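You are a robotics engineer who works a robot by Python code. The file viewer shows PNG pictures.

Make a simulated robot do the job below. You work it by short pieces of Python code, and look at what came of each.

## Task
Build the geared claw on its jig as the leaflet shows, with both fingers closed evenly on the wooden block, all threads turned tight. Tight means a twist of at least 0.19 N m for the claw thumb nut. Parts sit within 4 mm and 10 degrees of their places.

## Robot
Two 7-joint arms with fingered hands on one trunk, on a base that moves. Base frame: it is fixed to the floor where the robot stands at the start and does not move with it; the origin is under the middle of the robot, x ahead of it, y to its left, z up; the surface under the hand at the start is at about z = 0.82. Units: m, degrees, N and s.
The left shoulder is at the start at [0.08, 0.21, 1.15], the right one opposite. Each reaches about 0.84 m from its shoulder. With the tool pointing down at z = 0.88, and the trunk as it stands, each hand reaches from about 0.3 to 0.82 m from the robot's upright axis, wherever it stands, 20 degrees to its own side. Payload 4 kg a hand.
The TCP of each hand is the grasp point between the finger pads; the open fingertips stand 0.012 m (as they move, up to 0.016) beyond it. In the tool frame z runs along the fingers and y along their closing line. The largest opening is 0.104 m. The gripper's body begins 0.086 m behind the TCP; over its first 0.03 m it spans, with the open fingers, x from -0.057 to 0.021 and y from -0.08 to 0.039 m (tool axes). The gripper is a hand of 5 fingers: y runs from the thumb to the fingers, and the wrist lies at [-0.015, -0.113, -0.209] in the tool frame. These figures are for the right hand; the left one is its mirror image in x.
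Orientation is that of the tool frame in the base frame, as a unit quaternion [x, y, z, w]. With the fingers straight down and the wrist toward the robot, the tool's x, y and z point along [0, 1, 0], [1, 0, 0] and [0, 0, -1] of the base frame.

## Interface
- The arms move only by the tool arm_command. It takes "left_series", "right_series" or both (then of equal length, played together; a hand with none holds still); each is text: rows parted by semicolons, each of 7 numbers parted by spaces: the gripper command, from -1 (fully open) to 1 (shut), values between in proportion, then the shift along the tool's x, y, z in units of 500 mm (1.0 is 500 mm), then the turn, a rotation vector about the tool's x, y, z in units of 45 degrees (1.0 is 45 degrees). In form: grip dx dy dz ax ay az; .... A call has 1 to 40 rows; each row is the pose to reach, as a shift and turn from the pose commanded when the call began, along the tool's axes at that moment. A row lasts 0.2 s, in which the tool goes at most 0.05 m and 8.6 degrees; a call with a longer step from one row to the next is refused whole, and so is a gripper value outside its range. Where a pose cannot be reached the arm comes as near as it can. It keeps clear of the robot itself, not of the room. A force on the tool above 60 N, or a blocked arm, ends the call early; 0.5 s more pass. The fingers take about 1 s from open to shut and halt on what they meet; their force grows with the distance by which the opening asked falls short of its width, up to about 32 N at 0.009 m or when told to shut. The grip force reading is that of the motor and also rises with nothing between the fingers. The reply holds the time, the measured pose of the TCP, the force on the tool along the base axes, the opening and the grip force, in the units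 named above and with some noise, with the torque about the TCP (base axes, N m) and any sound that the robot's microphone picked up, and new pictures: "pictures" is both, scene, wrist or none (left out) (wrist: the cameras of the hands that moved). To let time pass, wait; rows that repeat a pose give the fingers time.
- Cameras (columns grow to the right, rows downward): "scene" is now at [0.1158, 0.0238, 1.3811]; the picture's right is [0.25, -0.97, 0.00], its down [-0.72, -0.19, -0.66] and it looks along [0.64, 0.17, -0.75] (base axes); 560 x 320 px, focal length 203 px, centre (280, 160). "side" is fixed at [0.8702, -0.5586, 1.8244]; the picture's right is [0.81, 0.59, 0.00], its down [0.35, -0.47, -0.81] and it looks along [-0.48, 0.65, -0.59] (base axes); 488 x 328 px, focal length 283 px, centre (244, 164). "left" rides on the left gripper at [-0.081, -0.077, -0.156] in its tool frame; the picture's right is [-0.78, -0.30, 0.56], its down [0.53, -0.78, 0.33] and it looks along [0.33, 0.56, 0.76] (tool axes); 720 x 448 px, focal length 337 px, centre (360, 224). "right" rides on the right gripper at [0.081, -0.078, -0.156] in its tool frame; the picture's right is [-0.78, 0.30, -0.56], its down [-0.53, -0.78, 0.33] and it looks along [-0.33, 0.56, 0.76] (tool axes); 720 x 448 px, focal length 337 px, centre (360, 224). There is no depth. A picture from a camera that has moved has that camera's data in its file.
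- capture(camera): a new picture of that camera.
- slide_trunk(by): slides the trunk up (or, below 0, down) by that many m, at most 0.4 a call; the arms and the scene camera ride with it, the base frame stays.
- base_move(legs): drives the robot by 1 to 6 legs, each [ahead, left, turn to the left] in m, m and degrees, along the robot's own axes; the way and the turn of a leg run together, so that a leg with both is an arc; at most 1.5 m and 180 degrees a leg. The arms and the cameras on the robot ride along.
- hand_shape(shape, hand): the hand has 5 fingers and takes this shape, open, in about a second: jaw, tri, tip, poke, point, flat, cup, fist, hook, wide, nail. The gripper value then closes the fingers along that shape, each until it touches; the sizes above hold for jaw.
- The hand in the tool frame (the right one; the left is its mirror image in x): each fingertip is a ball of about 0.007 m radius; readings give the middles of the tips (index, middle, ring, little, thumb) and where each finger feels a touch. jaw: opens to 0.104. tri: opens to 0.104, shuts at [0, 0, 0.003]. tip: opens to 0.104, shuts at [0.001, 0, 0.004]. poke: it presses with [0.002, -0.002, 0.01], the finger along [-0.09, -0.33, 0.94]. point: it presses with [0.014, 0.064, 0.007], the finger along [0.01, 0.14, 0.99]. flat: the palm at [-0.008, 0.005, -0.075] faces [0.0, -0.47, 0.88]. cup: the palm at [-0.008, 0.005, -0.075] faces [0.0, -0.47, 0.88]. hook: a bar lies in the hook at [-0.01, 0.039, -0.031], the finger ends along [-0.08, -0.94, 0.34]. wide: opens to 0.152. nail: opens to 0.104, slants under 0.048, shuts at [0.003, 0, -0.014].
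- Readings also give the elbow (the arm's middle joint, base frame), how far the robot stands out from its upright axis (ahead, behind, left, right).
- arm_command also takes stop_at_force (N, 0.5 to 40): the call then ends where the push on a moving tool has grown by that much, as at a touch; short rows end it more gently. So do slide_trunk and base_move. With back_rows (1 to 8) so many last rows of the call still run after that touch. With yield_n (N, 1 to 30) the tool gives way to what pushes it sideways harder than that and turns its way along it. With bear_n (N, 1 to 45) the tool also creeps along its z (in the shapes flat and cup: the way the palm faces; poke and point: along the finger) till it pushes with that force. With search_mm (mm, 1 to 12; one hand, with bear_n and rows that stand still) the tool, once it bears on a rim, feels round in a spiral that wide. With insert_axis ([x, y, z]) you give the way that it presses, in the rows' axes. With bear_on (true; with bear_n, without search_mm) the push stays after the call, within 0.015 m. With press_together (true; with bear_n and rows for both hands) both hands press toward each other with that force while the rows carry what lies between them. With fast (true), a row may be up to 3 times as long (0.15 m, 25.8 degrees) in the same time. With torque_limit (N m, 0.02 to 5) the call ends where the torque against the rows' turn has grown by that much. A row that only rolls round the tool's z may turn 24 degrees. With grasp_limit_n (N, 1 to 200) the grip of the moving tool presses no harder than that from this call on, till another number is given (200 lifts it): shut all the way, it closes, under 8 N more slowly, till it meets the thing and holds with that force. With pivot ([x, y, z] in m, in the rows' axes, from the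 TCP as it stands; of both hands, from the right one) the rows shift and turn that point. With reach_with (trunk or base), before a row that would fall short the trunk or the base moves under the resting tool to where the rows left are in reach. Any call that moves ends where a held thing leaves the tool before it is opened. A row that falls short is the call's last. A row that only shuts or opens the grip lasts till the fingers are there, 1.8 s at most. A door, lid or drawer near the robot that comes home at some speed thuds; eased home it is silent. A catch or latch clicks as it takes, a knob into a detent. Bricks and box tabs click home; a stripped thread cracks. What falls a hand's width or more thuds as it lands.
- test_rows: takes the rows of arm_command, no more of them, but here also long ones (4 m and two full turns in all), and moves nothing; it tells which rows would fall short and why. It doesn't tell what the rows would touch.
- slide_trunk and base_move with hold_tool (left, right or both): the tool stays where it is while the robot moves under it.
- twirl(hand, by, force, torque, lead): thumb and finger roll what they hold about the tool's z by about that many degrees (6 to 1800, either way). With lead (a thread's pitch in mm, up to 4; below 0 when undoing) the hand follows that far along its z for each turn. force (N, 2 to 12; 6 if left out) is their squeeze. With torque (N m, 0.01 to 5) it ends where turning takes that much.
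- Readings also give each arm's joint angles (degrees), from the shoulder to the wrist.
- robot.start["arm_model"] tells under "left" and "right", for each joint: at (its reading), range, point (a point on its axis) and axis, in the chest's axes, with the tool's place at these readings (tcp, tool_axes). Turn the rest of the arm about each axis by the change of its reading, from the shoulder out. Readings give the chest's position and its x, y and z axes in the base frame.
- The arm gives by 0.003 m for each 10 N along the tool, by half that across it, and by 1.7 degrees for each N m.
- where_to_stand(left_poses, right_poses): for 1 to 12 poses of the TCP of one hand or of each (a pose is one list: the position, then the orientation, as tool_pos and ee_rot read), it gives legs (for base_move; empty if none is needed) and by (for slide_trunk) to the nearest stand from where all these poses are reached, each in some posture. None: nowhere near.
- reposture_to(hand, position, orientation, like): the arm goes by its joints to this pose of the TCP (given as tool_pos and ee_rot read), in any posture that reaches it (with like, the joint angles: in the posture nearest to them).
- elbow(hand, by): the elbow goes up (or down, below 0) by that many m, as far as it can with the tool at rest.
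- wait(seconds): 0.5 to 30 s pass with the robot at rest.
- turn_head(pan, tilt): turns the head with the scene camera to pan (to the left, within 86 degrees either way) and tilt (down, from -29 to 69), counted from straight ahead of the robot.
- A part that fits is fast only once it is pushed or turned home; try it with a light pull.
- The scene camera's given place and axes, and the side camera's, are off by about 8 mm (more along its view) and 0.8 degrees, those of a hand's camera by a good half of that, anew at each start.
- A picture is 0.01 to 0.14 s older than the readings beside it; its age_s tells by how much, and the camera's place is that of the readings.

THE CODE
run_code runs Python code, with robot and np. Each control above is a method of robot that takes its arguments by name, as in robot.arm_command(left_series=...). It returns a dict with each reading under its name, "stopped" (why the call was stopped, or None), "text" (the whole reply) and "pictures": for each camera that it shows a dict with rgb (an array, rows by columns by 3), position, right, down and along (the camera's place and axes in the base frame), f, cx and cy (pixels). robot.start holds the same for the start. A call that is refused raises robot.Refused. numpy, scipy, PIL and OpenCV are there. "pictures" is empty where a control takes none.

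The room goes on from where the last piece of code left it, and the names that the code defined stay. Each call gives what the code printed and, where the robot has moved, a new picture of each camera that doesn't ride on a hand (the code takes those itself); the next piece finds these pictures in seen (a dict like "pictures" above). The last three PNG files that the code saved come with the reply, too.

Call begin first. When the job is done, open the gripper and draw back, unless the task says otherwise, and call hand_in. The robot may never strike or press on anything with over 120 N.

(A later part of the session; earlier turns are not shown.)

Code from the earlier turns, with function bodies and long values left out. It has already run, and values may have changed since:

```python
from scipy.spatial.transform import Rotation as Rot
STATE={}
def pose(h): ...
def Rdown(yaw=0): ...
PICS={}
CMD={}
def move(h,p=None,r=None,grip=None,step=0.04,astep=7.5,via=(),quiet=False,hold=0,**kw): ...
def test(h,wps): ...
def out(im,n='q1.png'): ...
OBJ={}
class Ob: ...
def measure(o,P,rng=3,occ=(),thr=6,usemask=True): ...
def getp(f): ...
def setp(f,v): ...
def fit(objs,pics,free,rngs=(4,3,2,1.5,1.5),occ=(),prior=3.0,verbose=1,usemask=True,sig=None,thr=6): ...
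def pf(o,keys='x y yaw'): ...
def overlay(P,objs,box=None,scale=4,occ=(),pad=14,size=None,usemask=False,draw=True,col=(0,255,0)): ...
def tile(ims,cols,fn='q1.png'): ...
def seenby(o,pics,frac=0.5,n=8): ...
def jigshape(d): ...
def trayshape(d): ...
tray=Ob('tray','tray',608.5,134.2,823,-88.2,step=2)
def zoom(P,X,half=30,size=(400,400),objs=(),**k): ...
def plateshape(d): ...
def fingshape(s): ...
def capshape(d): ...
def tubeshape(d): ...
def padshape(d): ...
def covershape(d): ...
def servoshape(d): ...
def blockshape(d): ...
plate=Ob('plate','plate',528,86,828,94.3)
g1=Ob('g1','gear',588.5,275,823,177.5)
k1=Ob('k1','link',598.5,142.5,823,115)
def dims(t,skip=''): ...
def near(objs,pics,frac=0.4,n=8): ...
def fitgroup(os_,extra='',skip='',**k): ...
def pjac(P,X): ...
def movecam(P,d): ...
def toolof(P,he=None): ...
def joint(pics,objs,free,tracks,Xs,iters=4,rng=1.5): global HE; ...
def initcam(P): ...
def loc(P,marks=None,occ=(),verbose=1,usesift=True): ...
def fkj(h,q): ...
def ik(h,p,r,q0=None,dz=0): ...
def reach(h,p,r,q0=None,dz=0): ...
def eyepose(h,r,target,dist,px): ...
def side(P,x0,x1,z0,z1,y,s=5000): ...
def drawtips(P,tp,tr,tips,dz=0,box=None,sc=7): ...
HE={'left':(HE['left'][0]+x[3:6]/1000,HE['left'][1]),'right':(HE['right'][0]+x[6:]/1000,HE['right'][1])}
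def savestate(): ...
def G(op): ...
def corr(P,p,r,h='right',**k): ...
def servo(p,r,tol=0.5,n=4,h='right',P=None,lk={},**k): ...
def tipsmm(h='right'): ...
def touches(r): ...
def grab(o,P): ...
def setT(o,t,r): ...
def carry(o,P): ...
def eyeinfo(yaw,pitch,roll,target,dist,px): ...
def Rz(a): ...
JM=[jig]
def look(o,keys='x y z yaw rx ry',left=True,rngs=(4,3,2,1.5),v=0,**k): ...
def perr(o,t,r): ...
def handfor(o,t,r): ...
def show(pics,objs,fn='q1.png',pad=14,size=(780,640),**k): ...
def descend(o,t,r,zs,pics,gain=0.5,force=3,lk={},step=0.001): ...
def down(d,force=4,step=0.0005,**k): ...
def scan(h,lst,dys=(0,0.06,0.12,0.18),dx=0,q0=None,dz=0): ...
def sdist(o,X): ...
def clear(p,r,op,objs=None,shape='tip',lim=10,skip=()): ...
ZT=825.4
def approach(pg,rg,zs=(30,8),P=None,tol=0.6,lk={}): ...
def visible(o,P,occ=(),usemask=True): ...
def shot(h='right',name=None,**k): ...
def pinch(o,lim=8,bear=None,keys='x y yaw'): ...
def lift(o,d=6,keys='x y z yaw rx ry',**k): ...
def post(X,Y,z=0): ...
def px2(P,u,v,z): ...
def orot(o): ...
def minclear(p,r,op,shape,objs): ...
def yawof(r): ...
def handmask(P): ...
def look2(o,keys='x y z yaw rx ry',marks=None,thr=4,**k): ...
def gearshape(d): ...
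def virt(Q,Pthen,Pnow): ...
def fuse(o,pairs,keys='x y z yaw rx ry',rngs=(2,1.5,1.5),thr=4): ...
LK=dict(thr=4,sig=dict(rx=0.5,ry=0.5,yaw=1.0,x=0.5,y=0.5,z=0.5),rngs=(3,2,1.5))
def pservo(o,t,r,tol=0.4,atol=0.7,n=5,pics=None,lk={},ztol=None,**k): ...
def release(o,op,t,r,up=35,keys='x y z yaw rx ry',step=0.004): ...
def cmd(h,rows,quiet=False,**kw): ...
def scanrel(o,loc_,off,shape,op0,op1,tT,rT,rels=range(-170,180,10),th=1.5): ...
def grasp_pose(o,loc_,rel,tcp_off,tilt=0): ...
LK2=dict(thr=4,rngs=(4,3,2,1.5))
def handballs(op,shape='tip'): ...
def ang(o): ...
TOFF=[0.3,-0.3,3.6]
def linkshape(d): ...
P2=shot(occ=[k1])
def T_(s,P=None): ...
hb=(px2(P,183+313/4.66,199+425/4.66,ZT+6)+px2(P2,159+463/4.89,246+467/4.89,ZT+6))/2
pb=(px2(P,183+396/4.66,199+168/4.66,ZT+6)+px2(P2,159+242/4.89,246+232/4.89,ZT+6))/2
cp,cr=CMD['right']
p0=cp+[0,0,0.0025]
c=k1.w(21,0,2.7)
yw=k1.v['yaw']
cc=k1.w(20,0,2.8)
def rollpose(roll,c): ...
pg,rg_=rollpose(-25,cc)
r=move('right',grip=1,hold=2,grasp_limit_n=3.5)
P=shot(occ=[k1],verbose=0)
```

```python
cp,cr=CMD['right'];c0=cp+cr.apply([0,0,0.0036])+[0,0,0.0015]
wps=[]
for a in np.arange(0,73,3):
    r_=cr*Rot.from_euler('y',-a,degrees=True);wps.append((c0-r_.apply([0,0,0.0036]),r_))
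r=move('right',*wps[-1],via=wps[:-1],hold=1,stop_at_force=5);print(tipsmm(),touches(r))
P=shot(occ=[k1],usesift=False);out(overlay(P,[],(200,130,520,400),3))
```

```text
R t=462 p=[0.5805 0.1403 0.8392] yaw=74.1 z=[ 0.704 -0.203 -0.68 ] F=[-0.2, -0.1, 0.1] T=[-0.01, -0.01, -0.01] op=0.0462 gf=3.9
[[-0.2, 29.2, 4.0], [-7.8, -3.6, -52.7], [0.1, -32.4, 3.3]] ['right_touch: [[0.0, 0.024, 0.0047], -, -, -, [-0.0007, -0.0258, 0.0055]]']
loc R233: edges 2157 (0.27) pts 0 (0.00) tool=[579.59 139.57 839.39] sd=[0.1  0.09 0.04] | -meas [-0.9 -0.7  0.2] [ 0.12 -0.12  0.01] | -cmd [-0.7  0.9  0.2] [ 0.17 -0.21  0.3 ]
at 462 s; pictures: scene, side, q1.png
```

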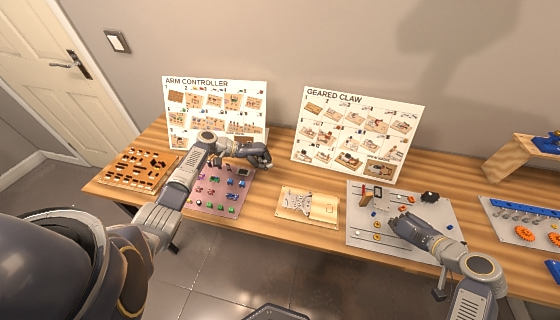

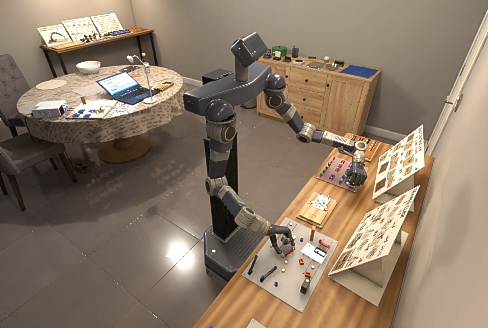

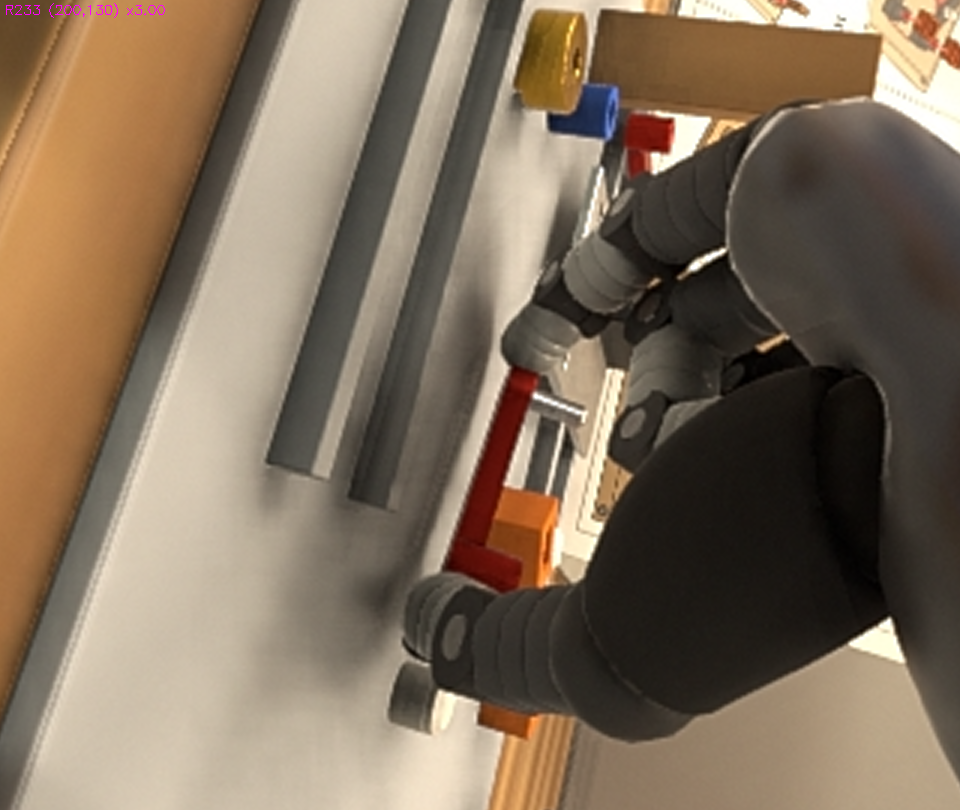

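```python
r=down(4,1.3)
move('right',grip=G(60),hold=3,quiet=True)
cp,cr=CMD['right']
move('right',cp+[-0.01,0,0.045],step=0.006,quiet=True)
move('right',(0.59,0.125,0.89),Rdown(20),hold=1,quiet=True);P=shot()
k1.v.update(roll=0,z=825.6,x=575,y=119)
fit([k1],[P],pf(k1,'x y yaw'),rngs=(10,8,6,4,3,2,1.5),prior=6);show([P],[k1],pad=40)
```

```text
R t=464 p=[0.5802 0.1396 0.8365] yaw=74.1 z=[ 0.703 -0.203 -0.681] F=[-0.4, 0.1, 0.7] T=[-0.01, 0.01, 0.01] op=0.0462 gf=3.6
loc R234: edges 3100 (0.15) pts 298 (0.16) tool=[588.96 125.01 891.35] sd=[0.03 0.04 0.06] | -meas [-0.6 -0.5  0.1] [ 0.01  0.12 -0.01] | -cmd [-1.   0.   1.4] [0.49 0.2  0.1 ]
n=259 med=0.11 | k1.x=581.32(0.08) k1.y=117.62(0.07) k1.yaw=77.24(0.20)
at 471 s; pictures: scene, side, q1.png
```

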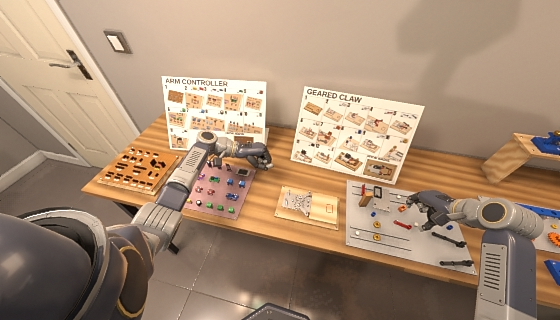

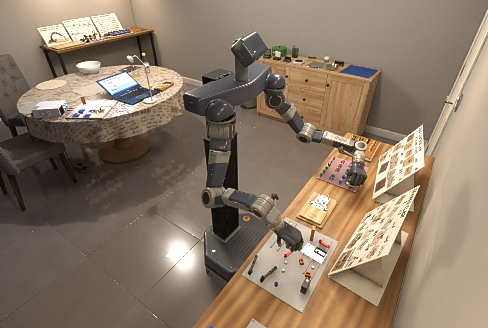

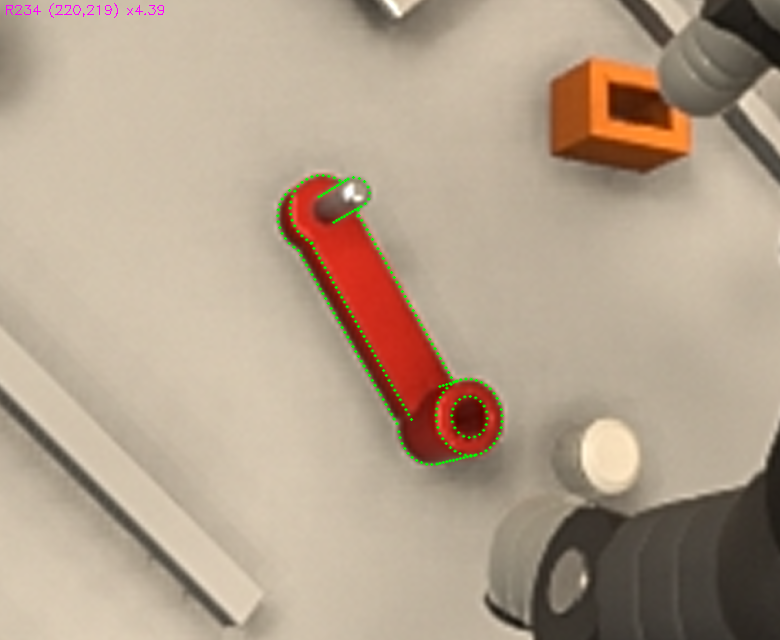

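```python
pg,rg_=grasp_pose(k1,(0,0,10.0),-115,TOFF);clear(pg,rg_,20)
move('right',pg/1000+[0,0,0.04],rg_,grip=G(20),hold=1,quiet=True)
P=approach(pg,rg_,(12,3,0),None,lk=dict(occ=[k1]),tol=0.45)
P=pinch(k1,5)
P=lift(k1,6,thr=4)
cp,cr=CMD['right']
r=move('right',cp,via=[(cp+[0,0.025,0],None),(cp,None),(cp+[-0.015,0,0],None),(cp+[0,0.025,0],None)],step=0.025,hold=2);print(tipsmm(),touches(r))
P=shot(occ=[k1],verbose=0);carry(k1,P);fit([k1],[P],pf(k1,'x y z yaw rx ry'),sig=dict(z=0.7,rx=4,ry=4));grab(k1,P);show([P],[k1],'q2.png',pad=30,usemask=True)
```

```text
clear [581.4 117.2 839.2] op 20 | tray:inail 1.0, k1:thumb 4.1, c2:index 0.6
servo 2 err [ 0.34 -0.54  0.13] [-0.09 -0.06 -0.01] F [0.0, 0.1, -0.6]
servo 2 err [ 0.41  0.24 -0.29] [-0.08 -0.05 -0.01] F [-0.9, 0.6, 0.4]
servo 2 err [-0.86 -0.34 -0.93] [ 0.25 -0.03 -0.01] F [0.3, -0.2, 0.4]
R t=481 p=[0.5798 0.1149 0.8373] yaw=-37.9 z=[ 0.003  0.008 -1.   ] F=[0.1, -1.6, 2.9] T=[0.0, -0.03, -0.02] op=0.0042 gf=5.1
[[0.3, 11.3, 4.0], [-8.3, -4.0, -54.0], [0.2, -10.7, 3.2]] ['right_touch: [[0.002, 0.0082, 0.0061], -, -, -, [0.0006, -0.0057, 0.0037]]']
loc R243: edges 2696 (0.21) pts 0 (0.00) tool=[580.7  116.19 838.68] sd=[0.03 0.03 0.06] | -meas [0.9 1.3 1.4] [-0.24  0.05  0.07] | -cmd [-0.8 -0.5  0.5] [0.31 0.02 0.03]
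n=218 med=0.15 | k1.x=583.05(0.08) k1.y=116.60(0.08) k1.yaw=79.73(0.17)
in hand [ 1.71  1.62 13.08] x-axis angle -27.55 tilt [ 0.24 -0.05]
R t=482 p=[0.581  0.1164 0.8438] yaw=-37.9 z=[ 0.001  0.007 -1.   ] F=[0.3, -0.2, -0.4] T=[0.01, 0.01, -0.01] op=0.0041 gf=5.6
[[0.3, 11.3, 4.0], [-7.7, -3.1, -57.0], [0.2, -10.7, 3.2]] ['right_touch: [[0.0014, 0.0072, 0.0043], -, -, -, [0.0009, -0.0048, 0.0032]]']
loc R244: edges 2716 (0.20) pts 0 (0.00) tool=[580.31 117.26 843.99] sd=[0.03 0.03 0.06] | -meas [-0.7  0.9  0.2] [-0.14  0.05  0.1 ] | -cmd [-1.1  0.6 -0.2] [0.35 0.12 0.06]
n=232 med=0.17 | k1.x=582.45(0.11) k1.y=117.39(0.42) k1.z=830.68(0.43) k1.yaw=80.22(0.21) k1.rx=-2.48(0.87) k1.ry=1.13(0.58)
in hand [ 1.36  1.64 13.31] x-axis angle -28.04 tilt [ 2.87 -0.79]
R t=484 p=[0.5807 0.1163 0.8435] yaw=-37.7 z=[ 0.001 -0.002 -1.   ] F=[0.1, -0.9, -0.2] T=[0.01, -0.02, 0.0] op=0.0044 gf=5.1
[[0.3, 11.3, 4.0], [-7.7, -3.1, -57.0], [1.1, -10.2, 3.0]] ['right_touch: [[0.0005, 0.0067, 0.0042], -, -, -, [0.0007, -0.0041, 0.0036]]']
n=231 med=0.13 | k1.x=582.30(0.11) k1.y=117.20(0.42) k1.z=830.32(0.43) k1.yaw=79.28(0.21) k1.rx=-2.95(0.86) k1.ry=1.30(0.56)
in hand [ 1.48  1.8  13.39] x-axis angle -27.04 tilt [ 3.1  -0.62]
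at 484 s; pictures: scene, side, q1.png, q2.png
```

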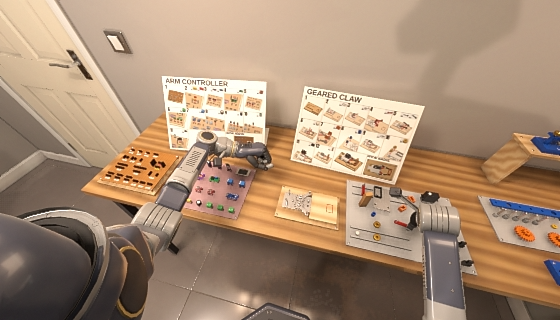

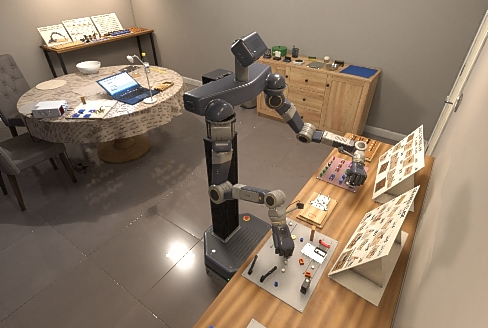

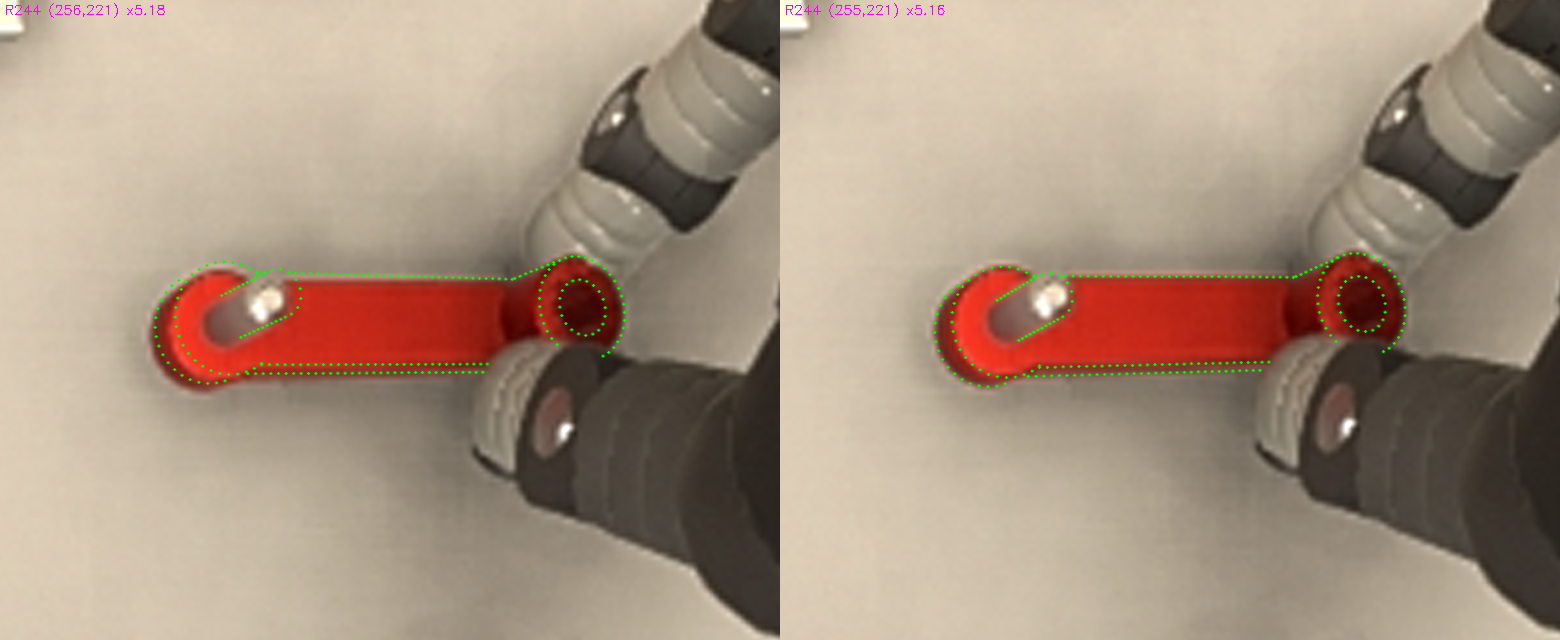

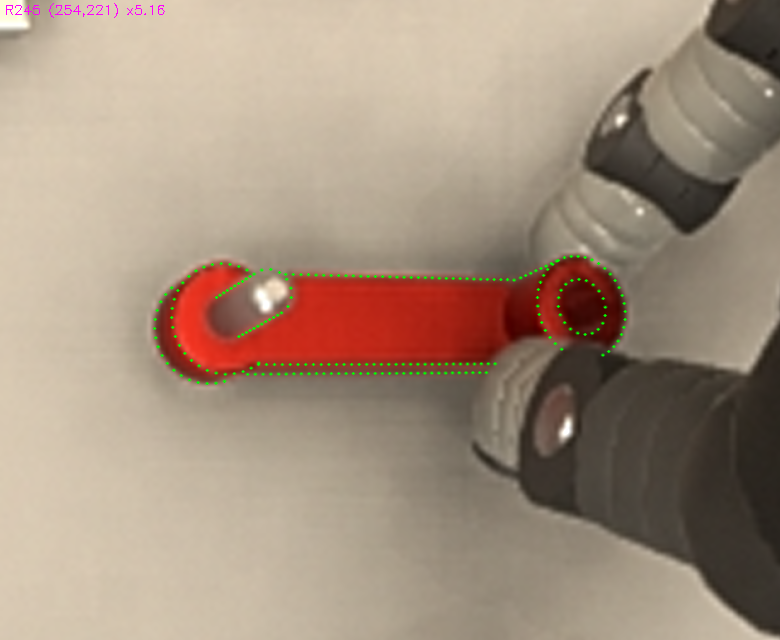

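```python
import inspect
from PIL import Image
ims=[]
for c in ['scene','side','left','right']:
    r=robot.capture(camera=c); ims.append(Image.fromarray(r['pictures'][c]['rgb']))
W=Image.new('RGB',(1440,900))
W.paste(ims[0].resize((720,411)),(0,0));W.paste(ims[1].resize((660,443)),(720,0));W.paste(ims[2],(0,450));W.paste(ims[3],(720,450));W.save('q1.png')
print(pose('right'),CMD['right'][0],yawof(CMD['right'][1]),STATE['right_opening'])
print(r['text'][:1500])
```

```text
(array([0.5807, 0.1163, 0.8435]), Rotation.from_matrix(array([[ 0.6114,  0.7913,  0.0009],
                            [ 0.7913, -0.6114, -0.0018],
                            [-0.0009,  0.0018, -1.    ]]))) [0.5814 0.1167 0.8442] -37.85276759801801 0.0044
taken
at 484 s; pictures: q1.png
```

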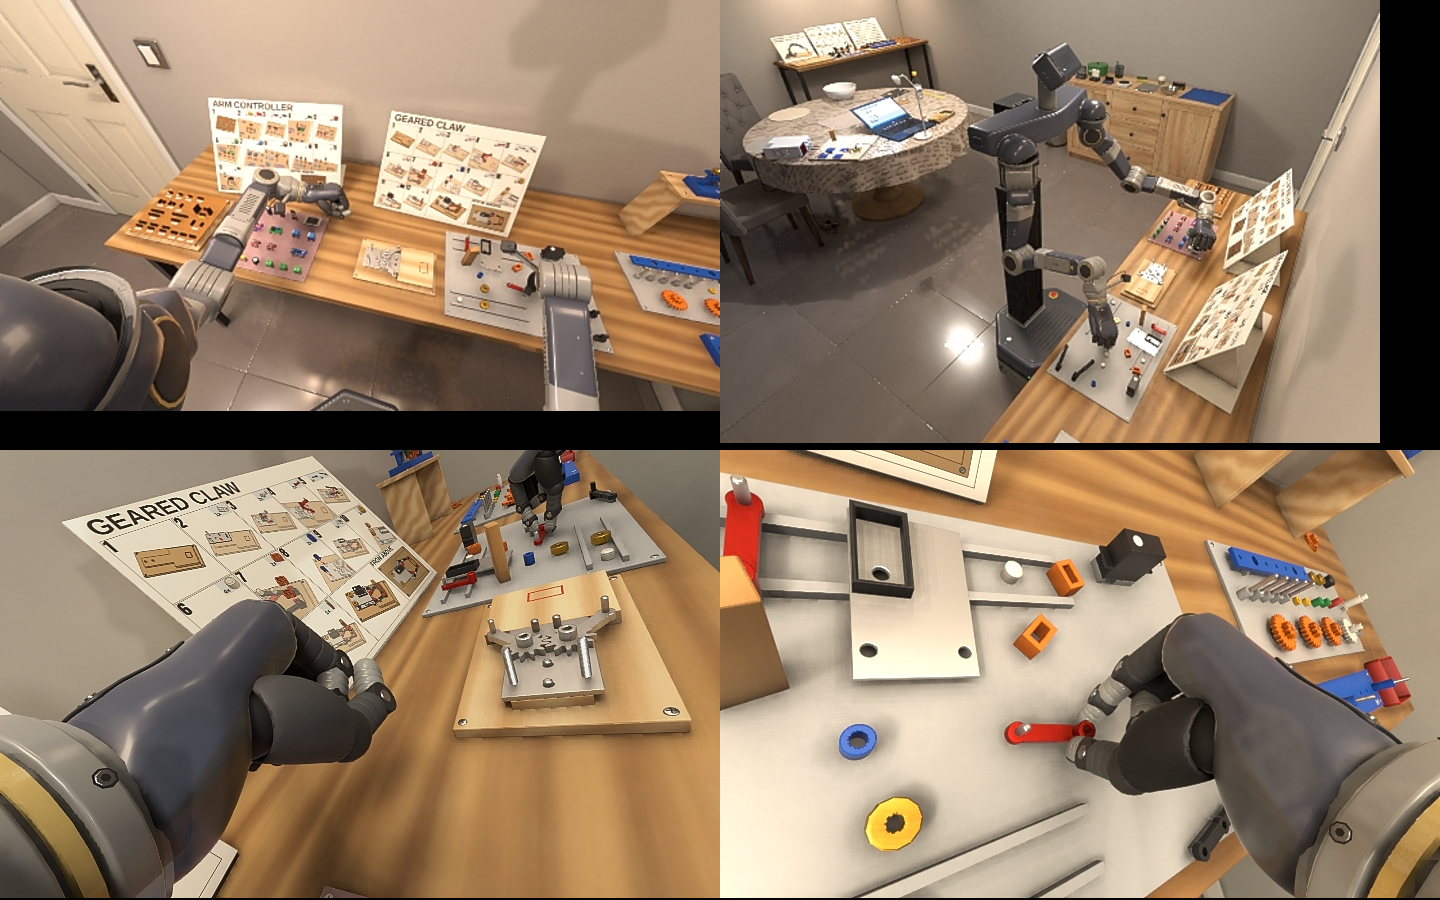

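```python
from scipy.spatial.transform import Slerp
def pathcheck(wps,op,shape,o=None,n=6):
    """wps: list of (p mm, r)"""
    objs=[q for q in OBJ.values() if q is not o]
    for (p0,r0),(p1,r1) in zip(wps[:-1],wps[1:]):
        s=Slerp([0,1],Rot.concatenate([r0,r1]));best=(99,'');bo=(99,'')
        for u in np.linspace(0,1,n+1):
            p=np.array(p0)*(1-u)+np.array(p1)*u;r=s(u)
            best=min(best,minclear(p,r,op,shape,objs))
            if o is not None:
                old=dict(o.v);setT(o,p+r.apply(o.held[0]),r*o.held[1])
                X=np.array([o.w(*q) for q in OPTS.get(o.name,[(0,0,0)])]);o.v.update(old)
                for q in objs:
                    if np.linalg.norm(q.T()[0][:2]-p[:2])<260: bo=min(bo,(round(sdist(q,X).min(),1),q.name))
        print(np.round(p1),round(yawof(r1)),'hand',best,'part',bo)
OPTS={'k1':[(x,y,0) for x in(-6,10,20,30,46) for y in(-5,5)]}
OPTS['k2']=OPTS['k1']
tk=post(78,-8);rk=Rz(g1.v['yaw'])
pk,hk=handfor(k1,tk,rk);print(tk,pk,yawof(hk))
p0=pose('right')[0]*1000;r0=CMD['right'][1]
wps=[(p0,r0),(p0+[0,0,25],r0),([550,130,872],Rdown(40)),([540,170,872],Rdown(110)),([535,300,875],Rdown(112)),([550,400,885],hk),(pk+[0,0,28],hk)]
pathcheck(wps,12,'tip',k1)
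print(test('right',[(np.array(p)/1000,r) for p,r in wps[1:]]))
```

```text
[564.2463 452.5073 841.4942] [566.9271 451.8754 854.8041] 113.68576778084928
[581. 116. 868.] -38 hand (np.float64(4.7), 'c2:inail') part (np.float64(2.5), 'tray')
[550 130 872] 40 hand (np.float64(22.6), 'c2:inail') part (np.float64(22.9), 'tray')
[540 170 872] 110 hand (np.float64(27.3), 'tray:inail') part (np.float64(24.5), 'tray')
[535 300 875] 112 hand (np.float64(23.2), 'n2:inail') part (np.float64(21.2), 'n2')
[550 400 885] 114 hand (np.float64(23.8), 'jig:inail') part (np.float64(25.2), 'jig')
[567. 452. 883.] 114 hand (np.float64(17.6), 'g1:inail') part (np.float64(17.8), 'plate')
every row is in reach
right fingertips at the last pose, as now bent (base frame): [[0.56, 0.461, 0.88], [0.576, 0.454, 0.941], [0.593, 0.459, 0.947], [0.605, 0.463, 0.951], [0.568, 0.442, 0.881]]
at 484 s; pictures: scene, side
```

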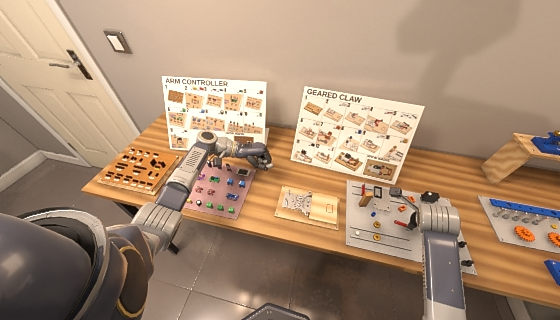

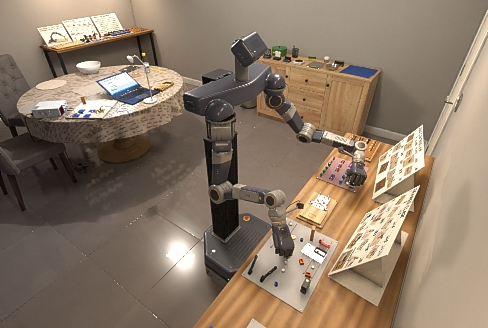

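```python
for p,r in wps[1:-1]:
    res=move('right',np.array(p)/1000,r,step=0.008 if p is wps[1][0] else 0.015,astep=5,quiet=True)
    print(np.round(pose('right')[0]*1000),STATE['right_opening'],res.get('stopped'))
P=shot(occ=[k1],marks=JM+[tray],verbose=0);carry(k1,P)
Q=shot('left',marks=JM,occ=[k1],verbose=0)
show([P,Q],[k1],pad=40,usemask=True)
```

```text
[580. 115. 870.] 0.0047 None
[550. 129. 874.] 0.0047 None
[541. 170. 872.] 0.0047 None
[536. 299. 876.] 0.0047 None
[551. 402. 884.] 0.0047 None
at 496 s; pictures: scene, side, q1.png
```

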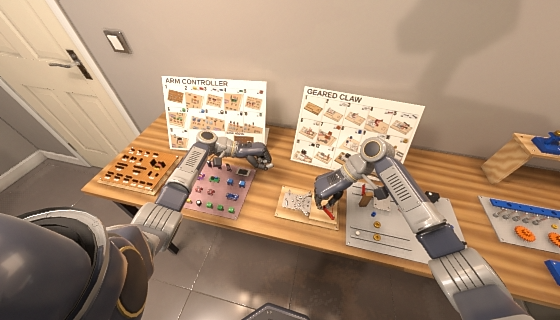

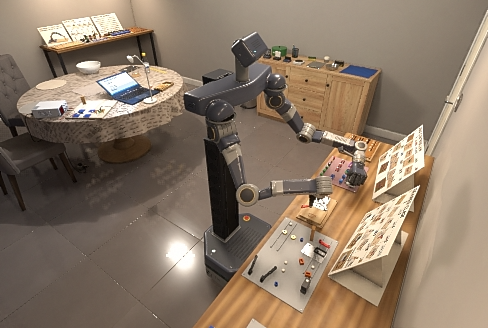

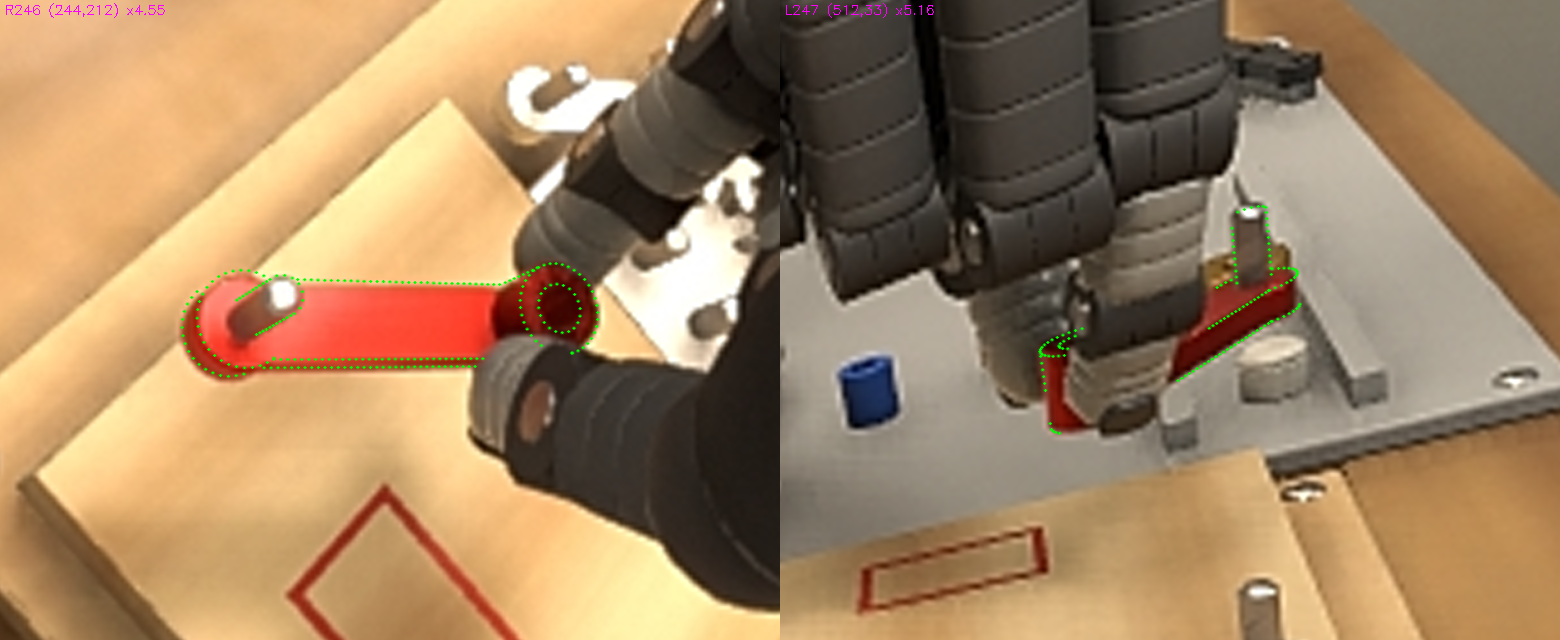

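```python
pairs=[]
for dy in (-55,0):
    p_,r_=handfor(k1,tk+[0,0,26],Rz(g1.v['yaw']+dy))
    print(minclear(p_,r_,12,'tip',JM))
    move('right',p_/1000,r_,step=0.012,astep=5,hold=1,quiet=True)
    pr=look(k1,**LK2);grab(k1,pr[0]);pairs.append(pr)
L=fuse(k1,pairs)
show(pairs[0]+pairs[1],[k1],pad=30,size=(700,480),usemask=True)
show(L,[k1],pad=30,size=(700,480),usemask=True)
print(perr(k1,tk,rk))
```

```text
(np.float64(17.2), 'plate:inail')
in hand [ 1.58  1.38 13.24] x-axis angle -25.13 tilt [5.15 2.46]
(np.float64(16.1), 'g1:inail')
in hand [ 1.17  1.4  13.32] x-axis angle -27.21 tilt [5.94 0.17]
n=761 med=0.23 | k1.x=564.76(0.07) k1.y=453.79(0.07) k1.z=869.08(0.08) k1.yaw=-126.70(0.13) k1.rx=1.33(0.30) k1.ry=-0.70(0.32)
in hand [ 1.3  1.4 13.3] x-axis angle -27.54 tilt [6.19 1.56]
(array([ 0.5152,  1.2868, 27.581 ]), array([ 1.3136, -0.7256,  2.6096]))
at 502 s; pictures: scene, side
```

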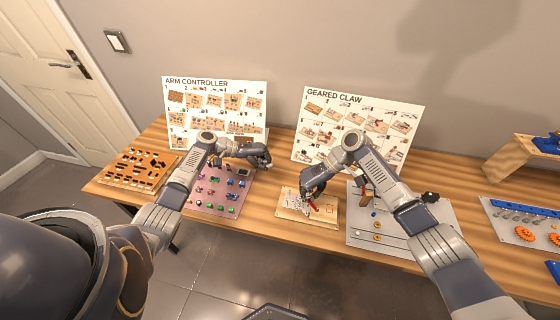

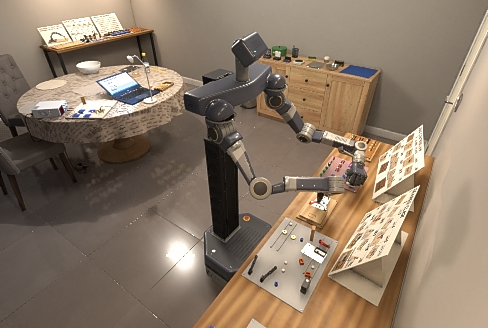

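```python
tile([overlay(P,[k1],size=(700,480),pad=30,usemask=True) for P in L],2,'q2.png')
```

```text
at 502 s; pictures: q2.png
```

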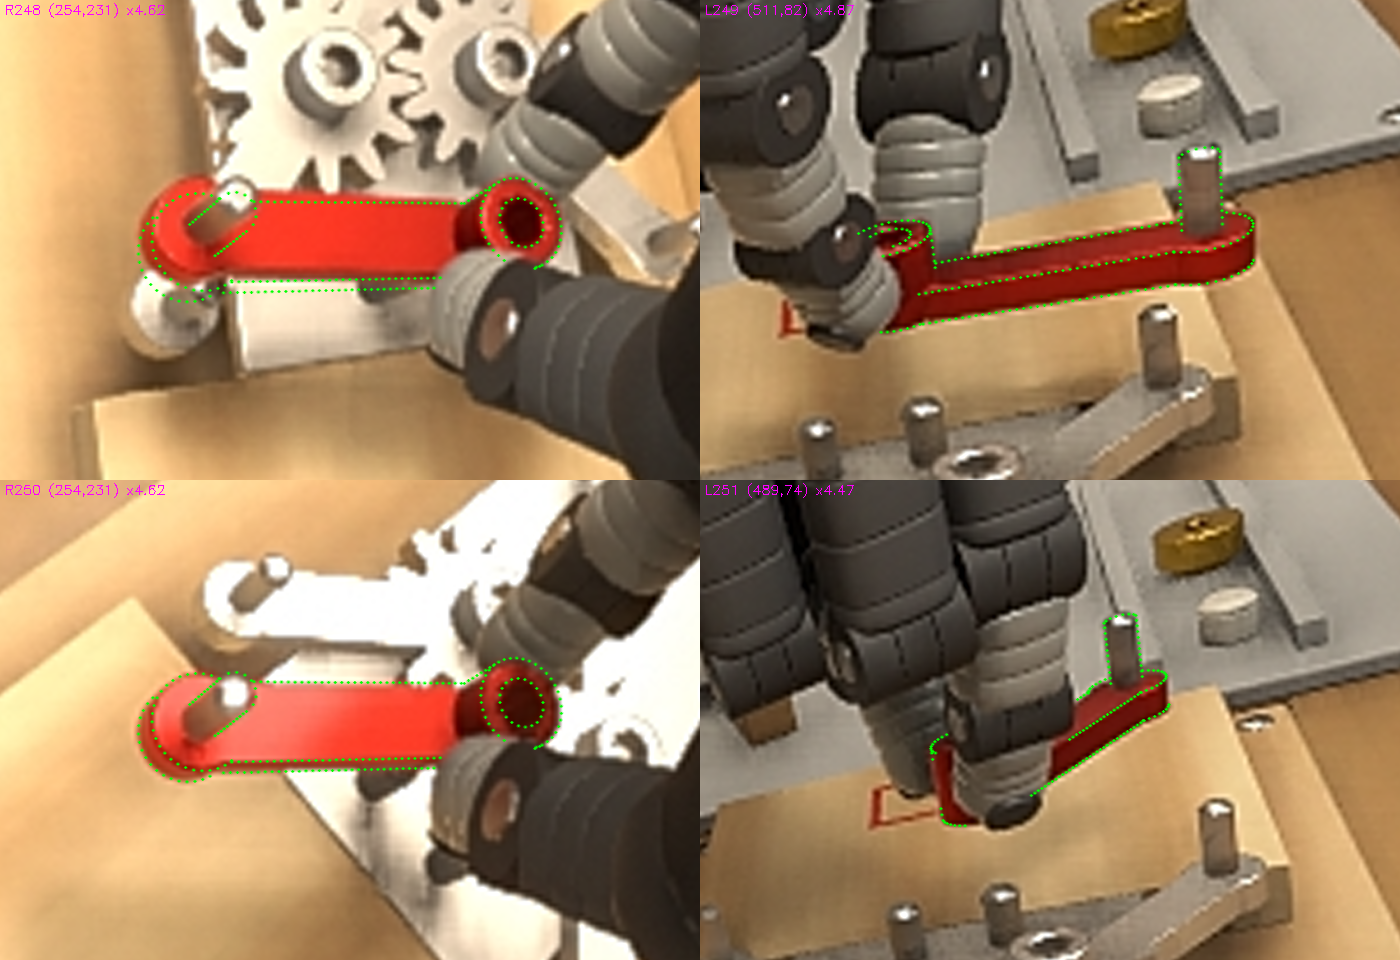

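```python
pics=look(k1,**LK2);grab(k1,pics[0])
pics=pservo(k1,tk+[0,0,13.5],rk,tol=0.35,atol=0.9,n=5,pics=pics,lk=LK,step=0.003,stop_at_force=2)
grab(k1,pics[0]);print(minclear(pics[0]['vp']*1000,pics[0]['vr'],12,'tip',JM))
show(pics,[k1],pad=30,usemask=True)
```

```text
in hand [ 1.18  1.39 13.31] x-axis angle -27.18 tilt [ 5.88 -0.01]
  err [ 0.62  1.33 14.06] [2.61 0.22 2.25] F [-0.8, 0.2, -0.2] fit (372, 0.2)
  err [-1.16  1.09 -0.83] [ 0.08  0.12 -2.53] F [0.4, 0.5, 0.1] fit (328, 0.32)
  err [-0.05 -0.24 -0.04] [-0.88 -0.68 -1.65] F [0.3, 0.3, -0.1] fit (375, 0.28)
  err [0.22 0.25 0.18] [-0.68 -0.87 -0.24] F [-0.3, 0.1, -1.5] fit (381, 0.24)
in hand [ 0.77  1.47 13.39] x-axis angle -23.46 tilt [6.38 1.93]
(np.float64(7.8), 'g1:inail')
at 505 s; pictures: scene, side, q1.png
```

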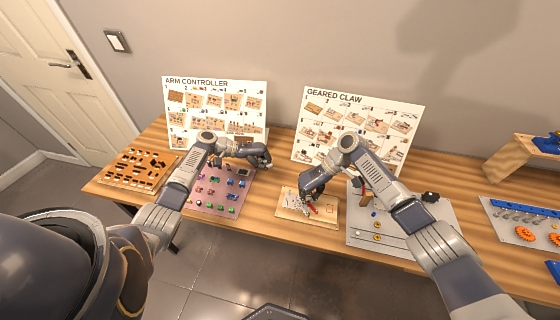

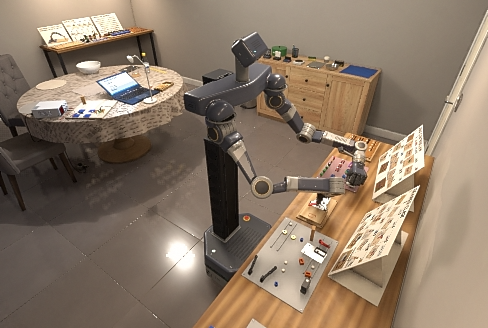

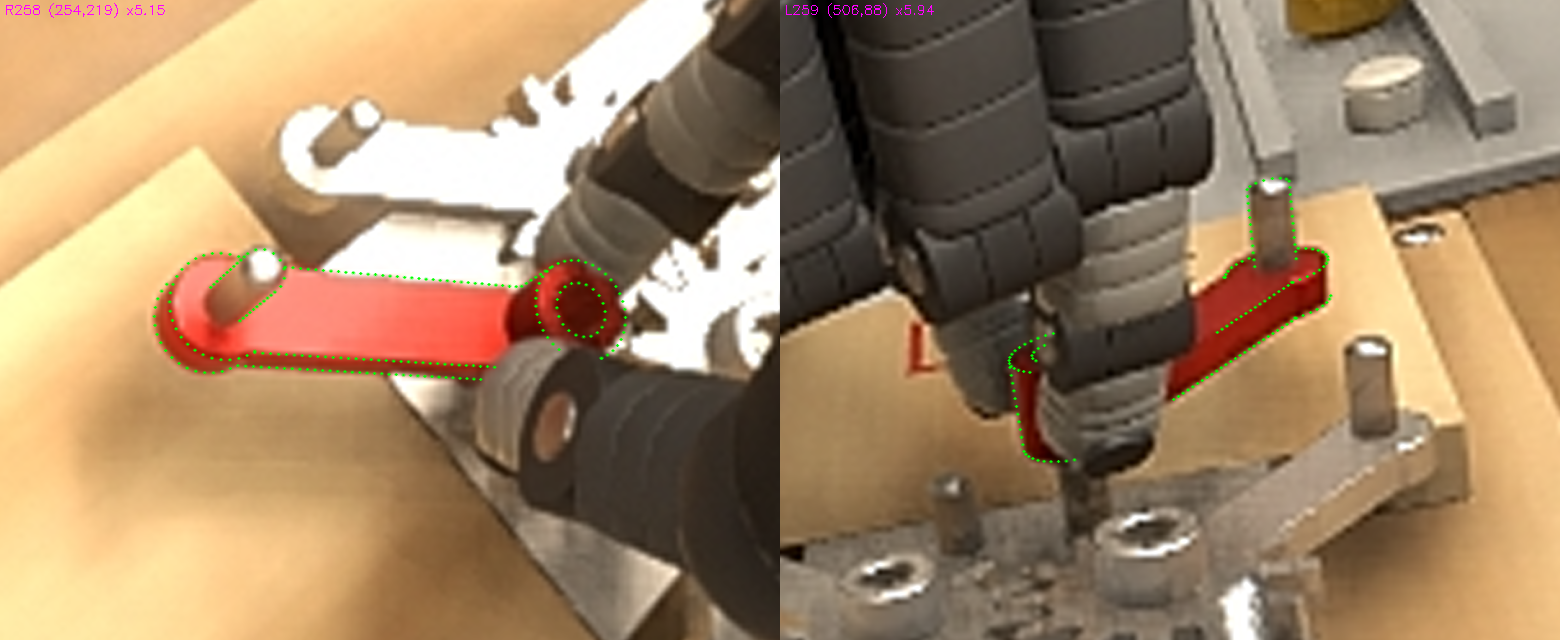

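```python
pics=descend(k1,tk,rk,[11,9,7.5,6],pics,gain=0.5,force=2.5,lk=LK)
grab(k1,pics[0]);print(minclear(pics[0]['vp']*1000,pics[0]['vr'],12,'tip',JM),minclear(pics[0]['vp']*1000,pics[0]['vr'],16,'tip',JM),STATE['right_opening'])
show(pics,[k1],pad=30,usemask=True)
```

```text
z 11 err [ 0.27 -1.11 11.29] [-0.7  -0.16  0.92] F [0.7, 0.4, -0.2] T [-0.02, -0.03, -0.02] []
  z 9 err [ 0.75 -0.43  7.55] [0.25 0.17 3.3 ] F [-1.1, 1.6, -0.8] T [0.0, 0.02, -0.02] []
  z 7.5 err [ 0.27 -0.18  7.03] [ 0.48 -1.3   2.42] F [-0.2, 0.3, 0.1] T [-0.05, 0.01, 0.02] []
  z 6 err [-0.29  0.28  7.29] [ 0.13 -0.6  -1.46] F [0.9, -0.7, -1.1] T [-0.04, 0.01, 0.02] []
in hand [ 0.62  1.1  13.71] x-axis angle -25.54 tilt [7.51 1.51]
(np.float64(1.9), 'g1:inail') (np.float64(1.8), 'g1:inail') 0.0033
at 509 s; pictures: scene, side, q1.png
```

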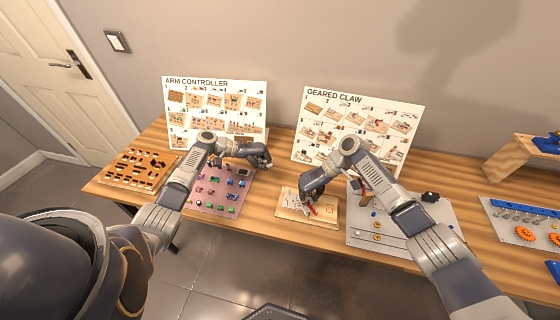

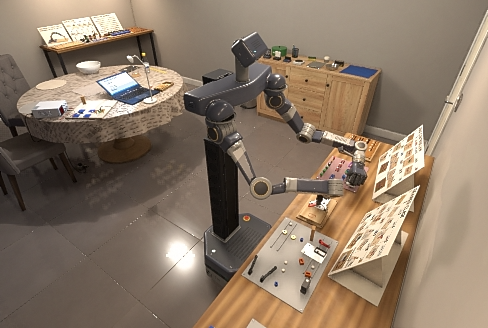

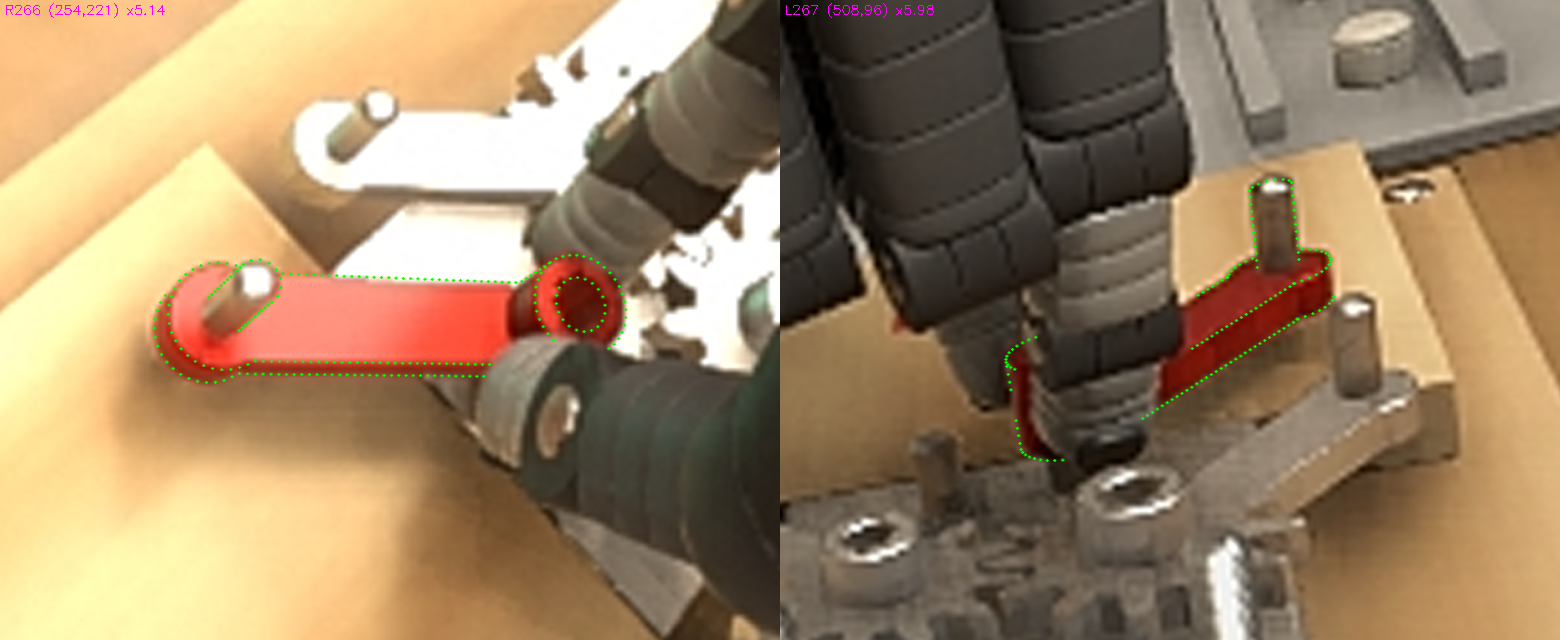

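```python
pics=descend(k1,tk,rk,[5.7],pics,gain=0.5,force=2.5,lk=LK)
print(minclear(pics[0]['vp']*1000,pics[0]['vr'],12,'tip',JM),STATE['right_opening'])
e,a=perr(k1,tk,rk)
if e[2]<8.2 and np.abs(e[:2]).max()<0.9:
    move('right',grip=G(15),hold=3,quiet=True)
    P=shot(occ=[k1],marks=JM+[tray],verbose=0);Q=shot('left',marks=JM,occ=[k1],verbose=0)
    k1.v.update(x=tk[0],y=tk[1],z=tk[2]+1,rx=0,ry=0)
    fit([k1],[P,Q],pf(k1,'x y z yaw rx ry'),rngs=(8,5,3,2,1.5),occ=JM,thr=4);print(perr(k1,tk,rk),STATE['right_opening'])
    show([P,Q],[k1],pad=30,usemask=True)
```

```text
z 5.7 err [ 1.29 -0.03  5.82] [-0.84  0.51 -1.47] F [-0.4, 0.0, 0.4] T [0.0, 0.01, -0.01] []
(np.float64(-0.3), 'g1:inail') 0.0035
at 510 s; pictures: scene, side
```

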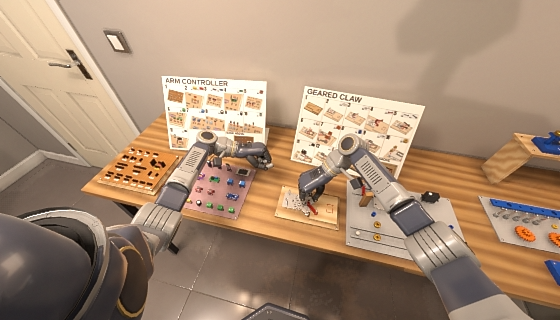

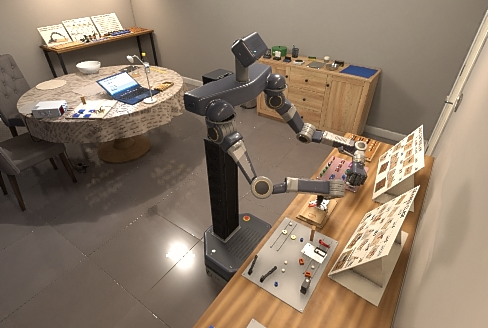

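```python
pics=look(k1,**LK2);print(perr(k1,tk,rk));grab(k1,pics[0])
tile([zoom(P,tk+[0,0,8],half=30,size=(760,700),objs=[k1,plate]) for P in pics]+[zoom(P,tk+[0,0,8],half=30,size=(760,700)) for P in pics],2)
```

```text
(array([ 1.2316, -0.1209,  5.5244]), array([-1.2264,  1.0588, -1.5201]))
in hand [ 1.04  1.03 13.55] x-axis angle -24.45 tilt [5.68 2.03]
at 510 s; pictures: q1.png
```

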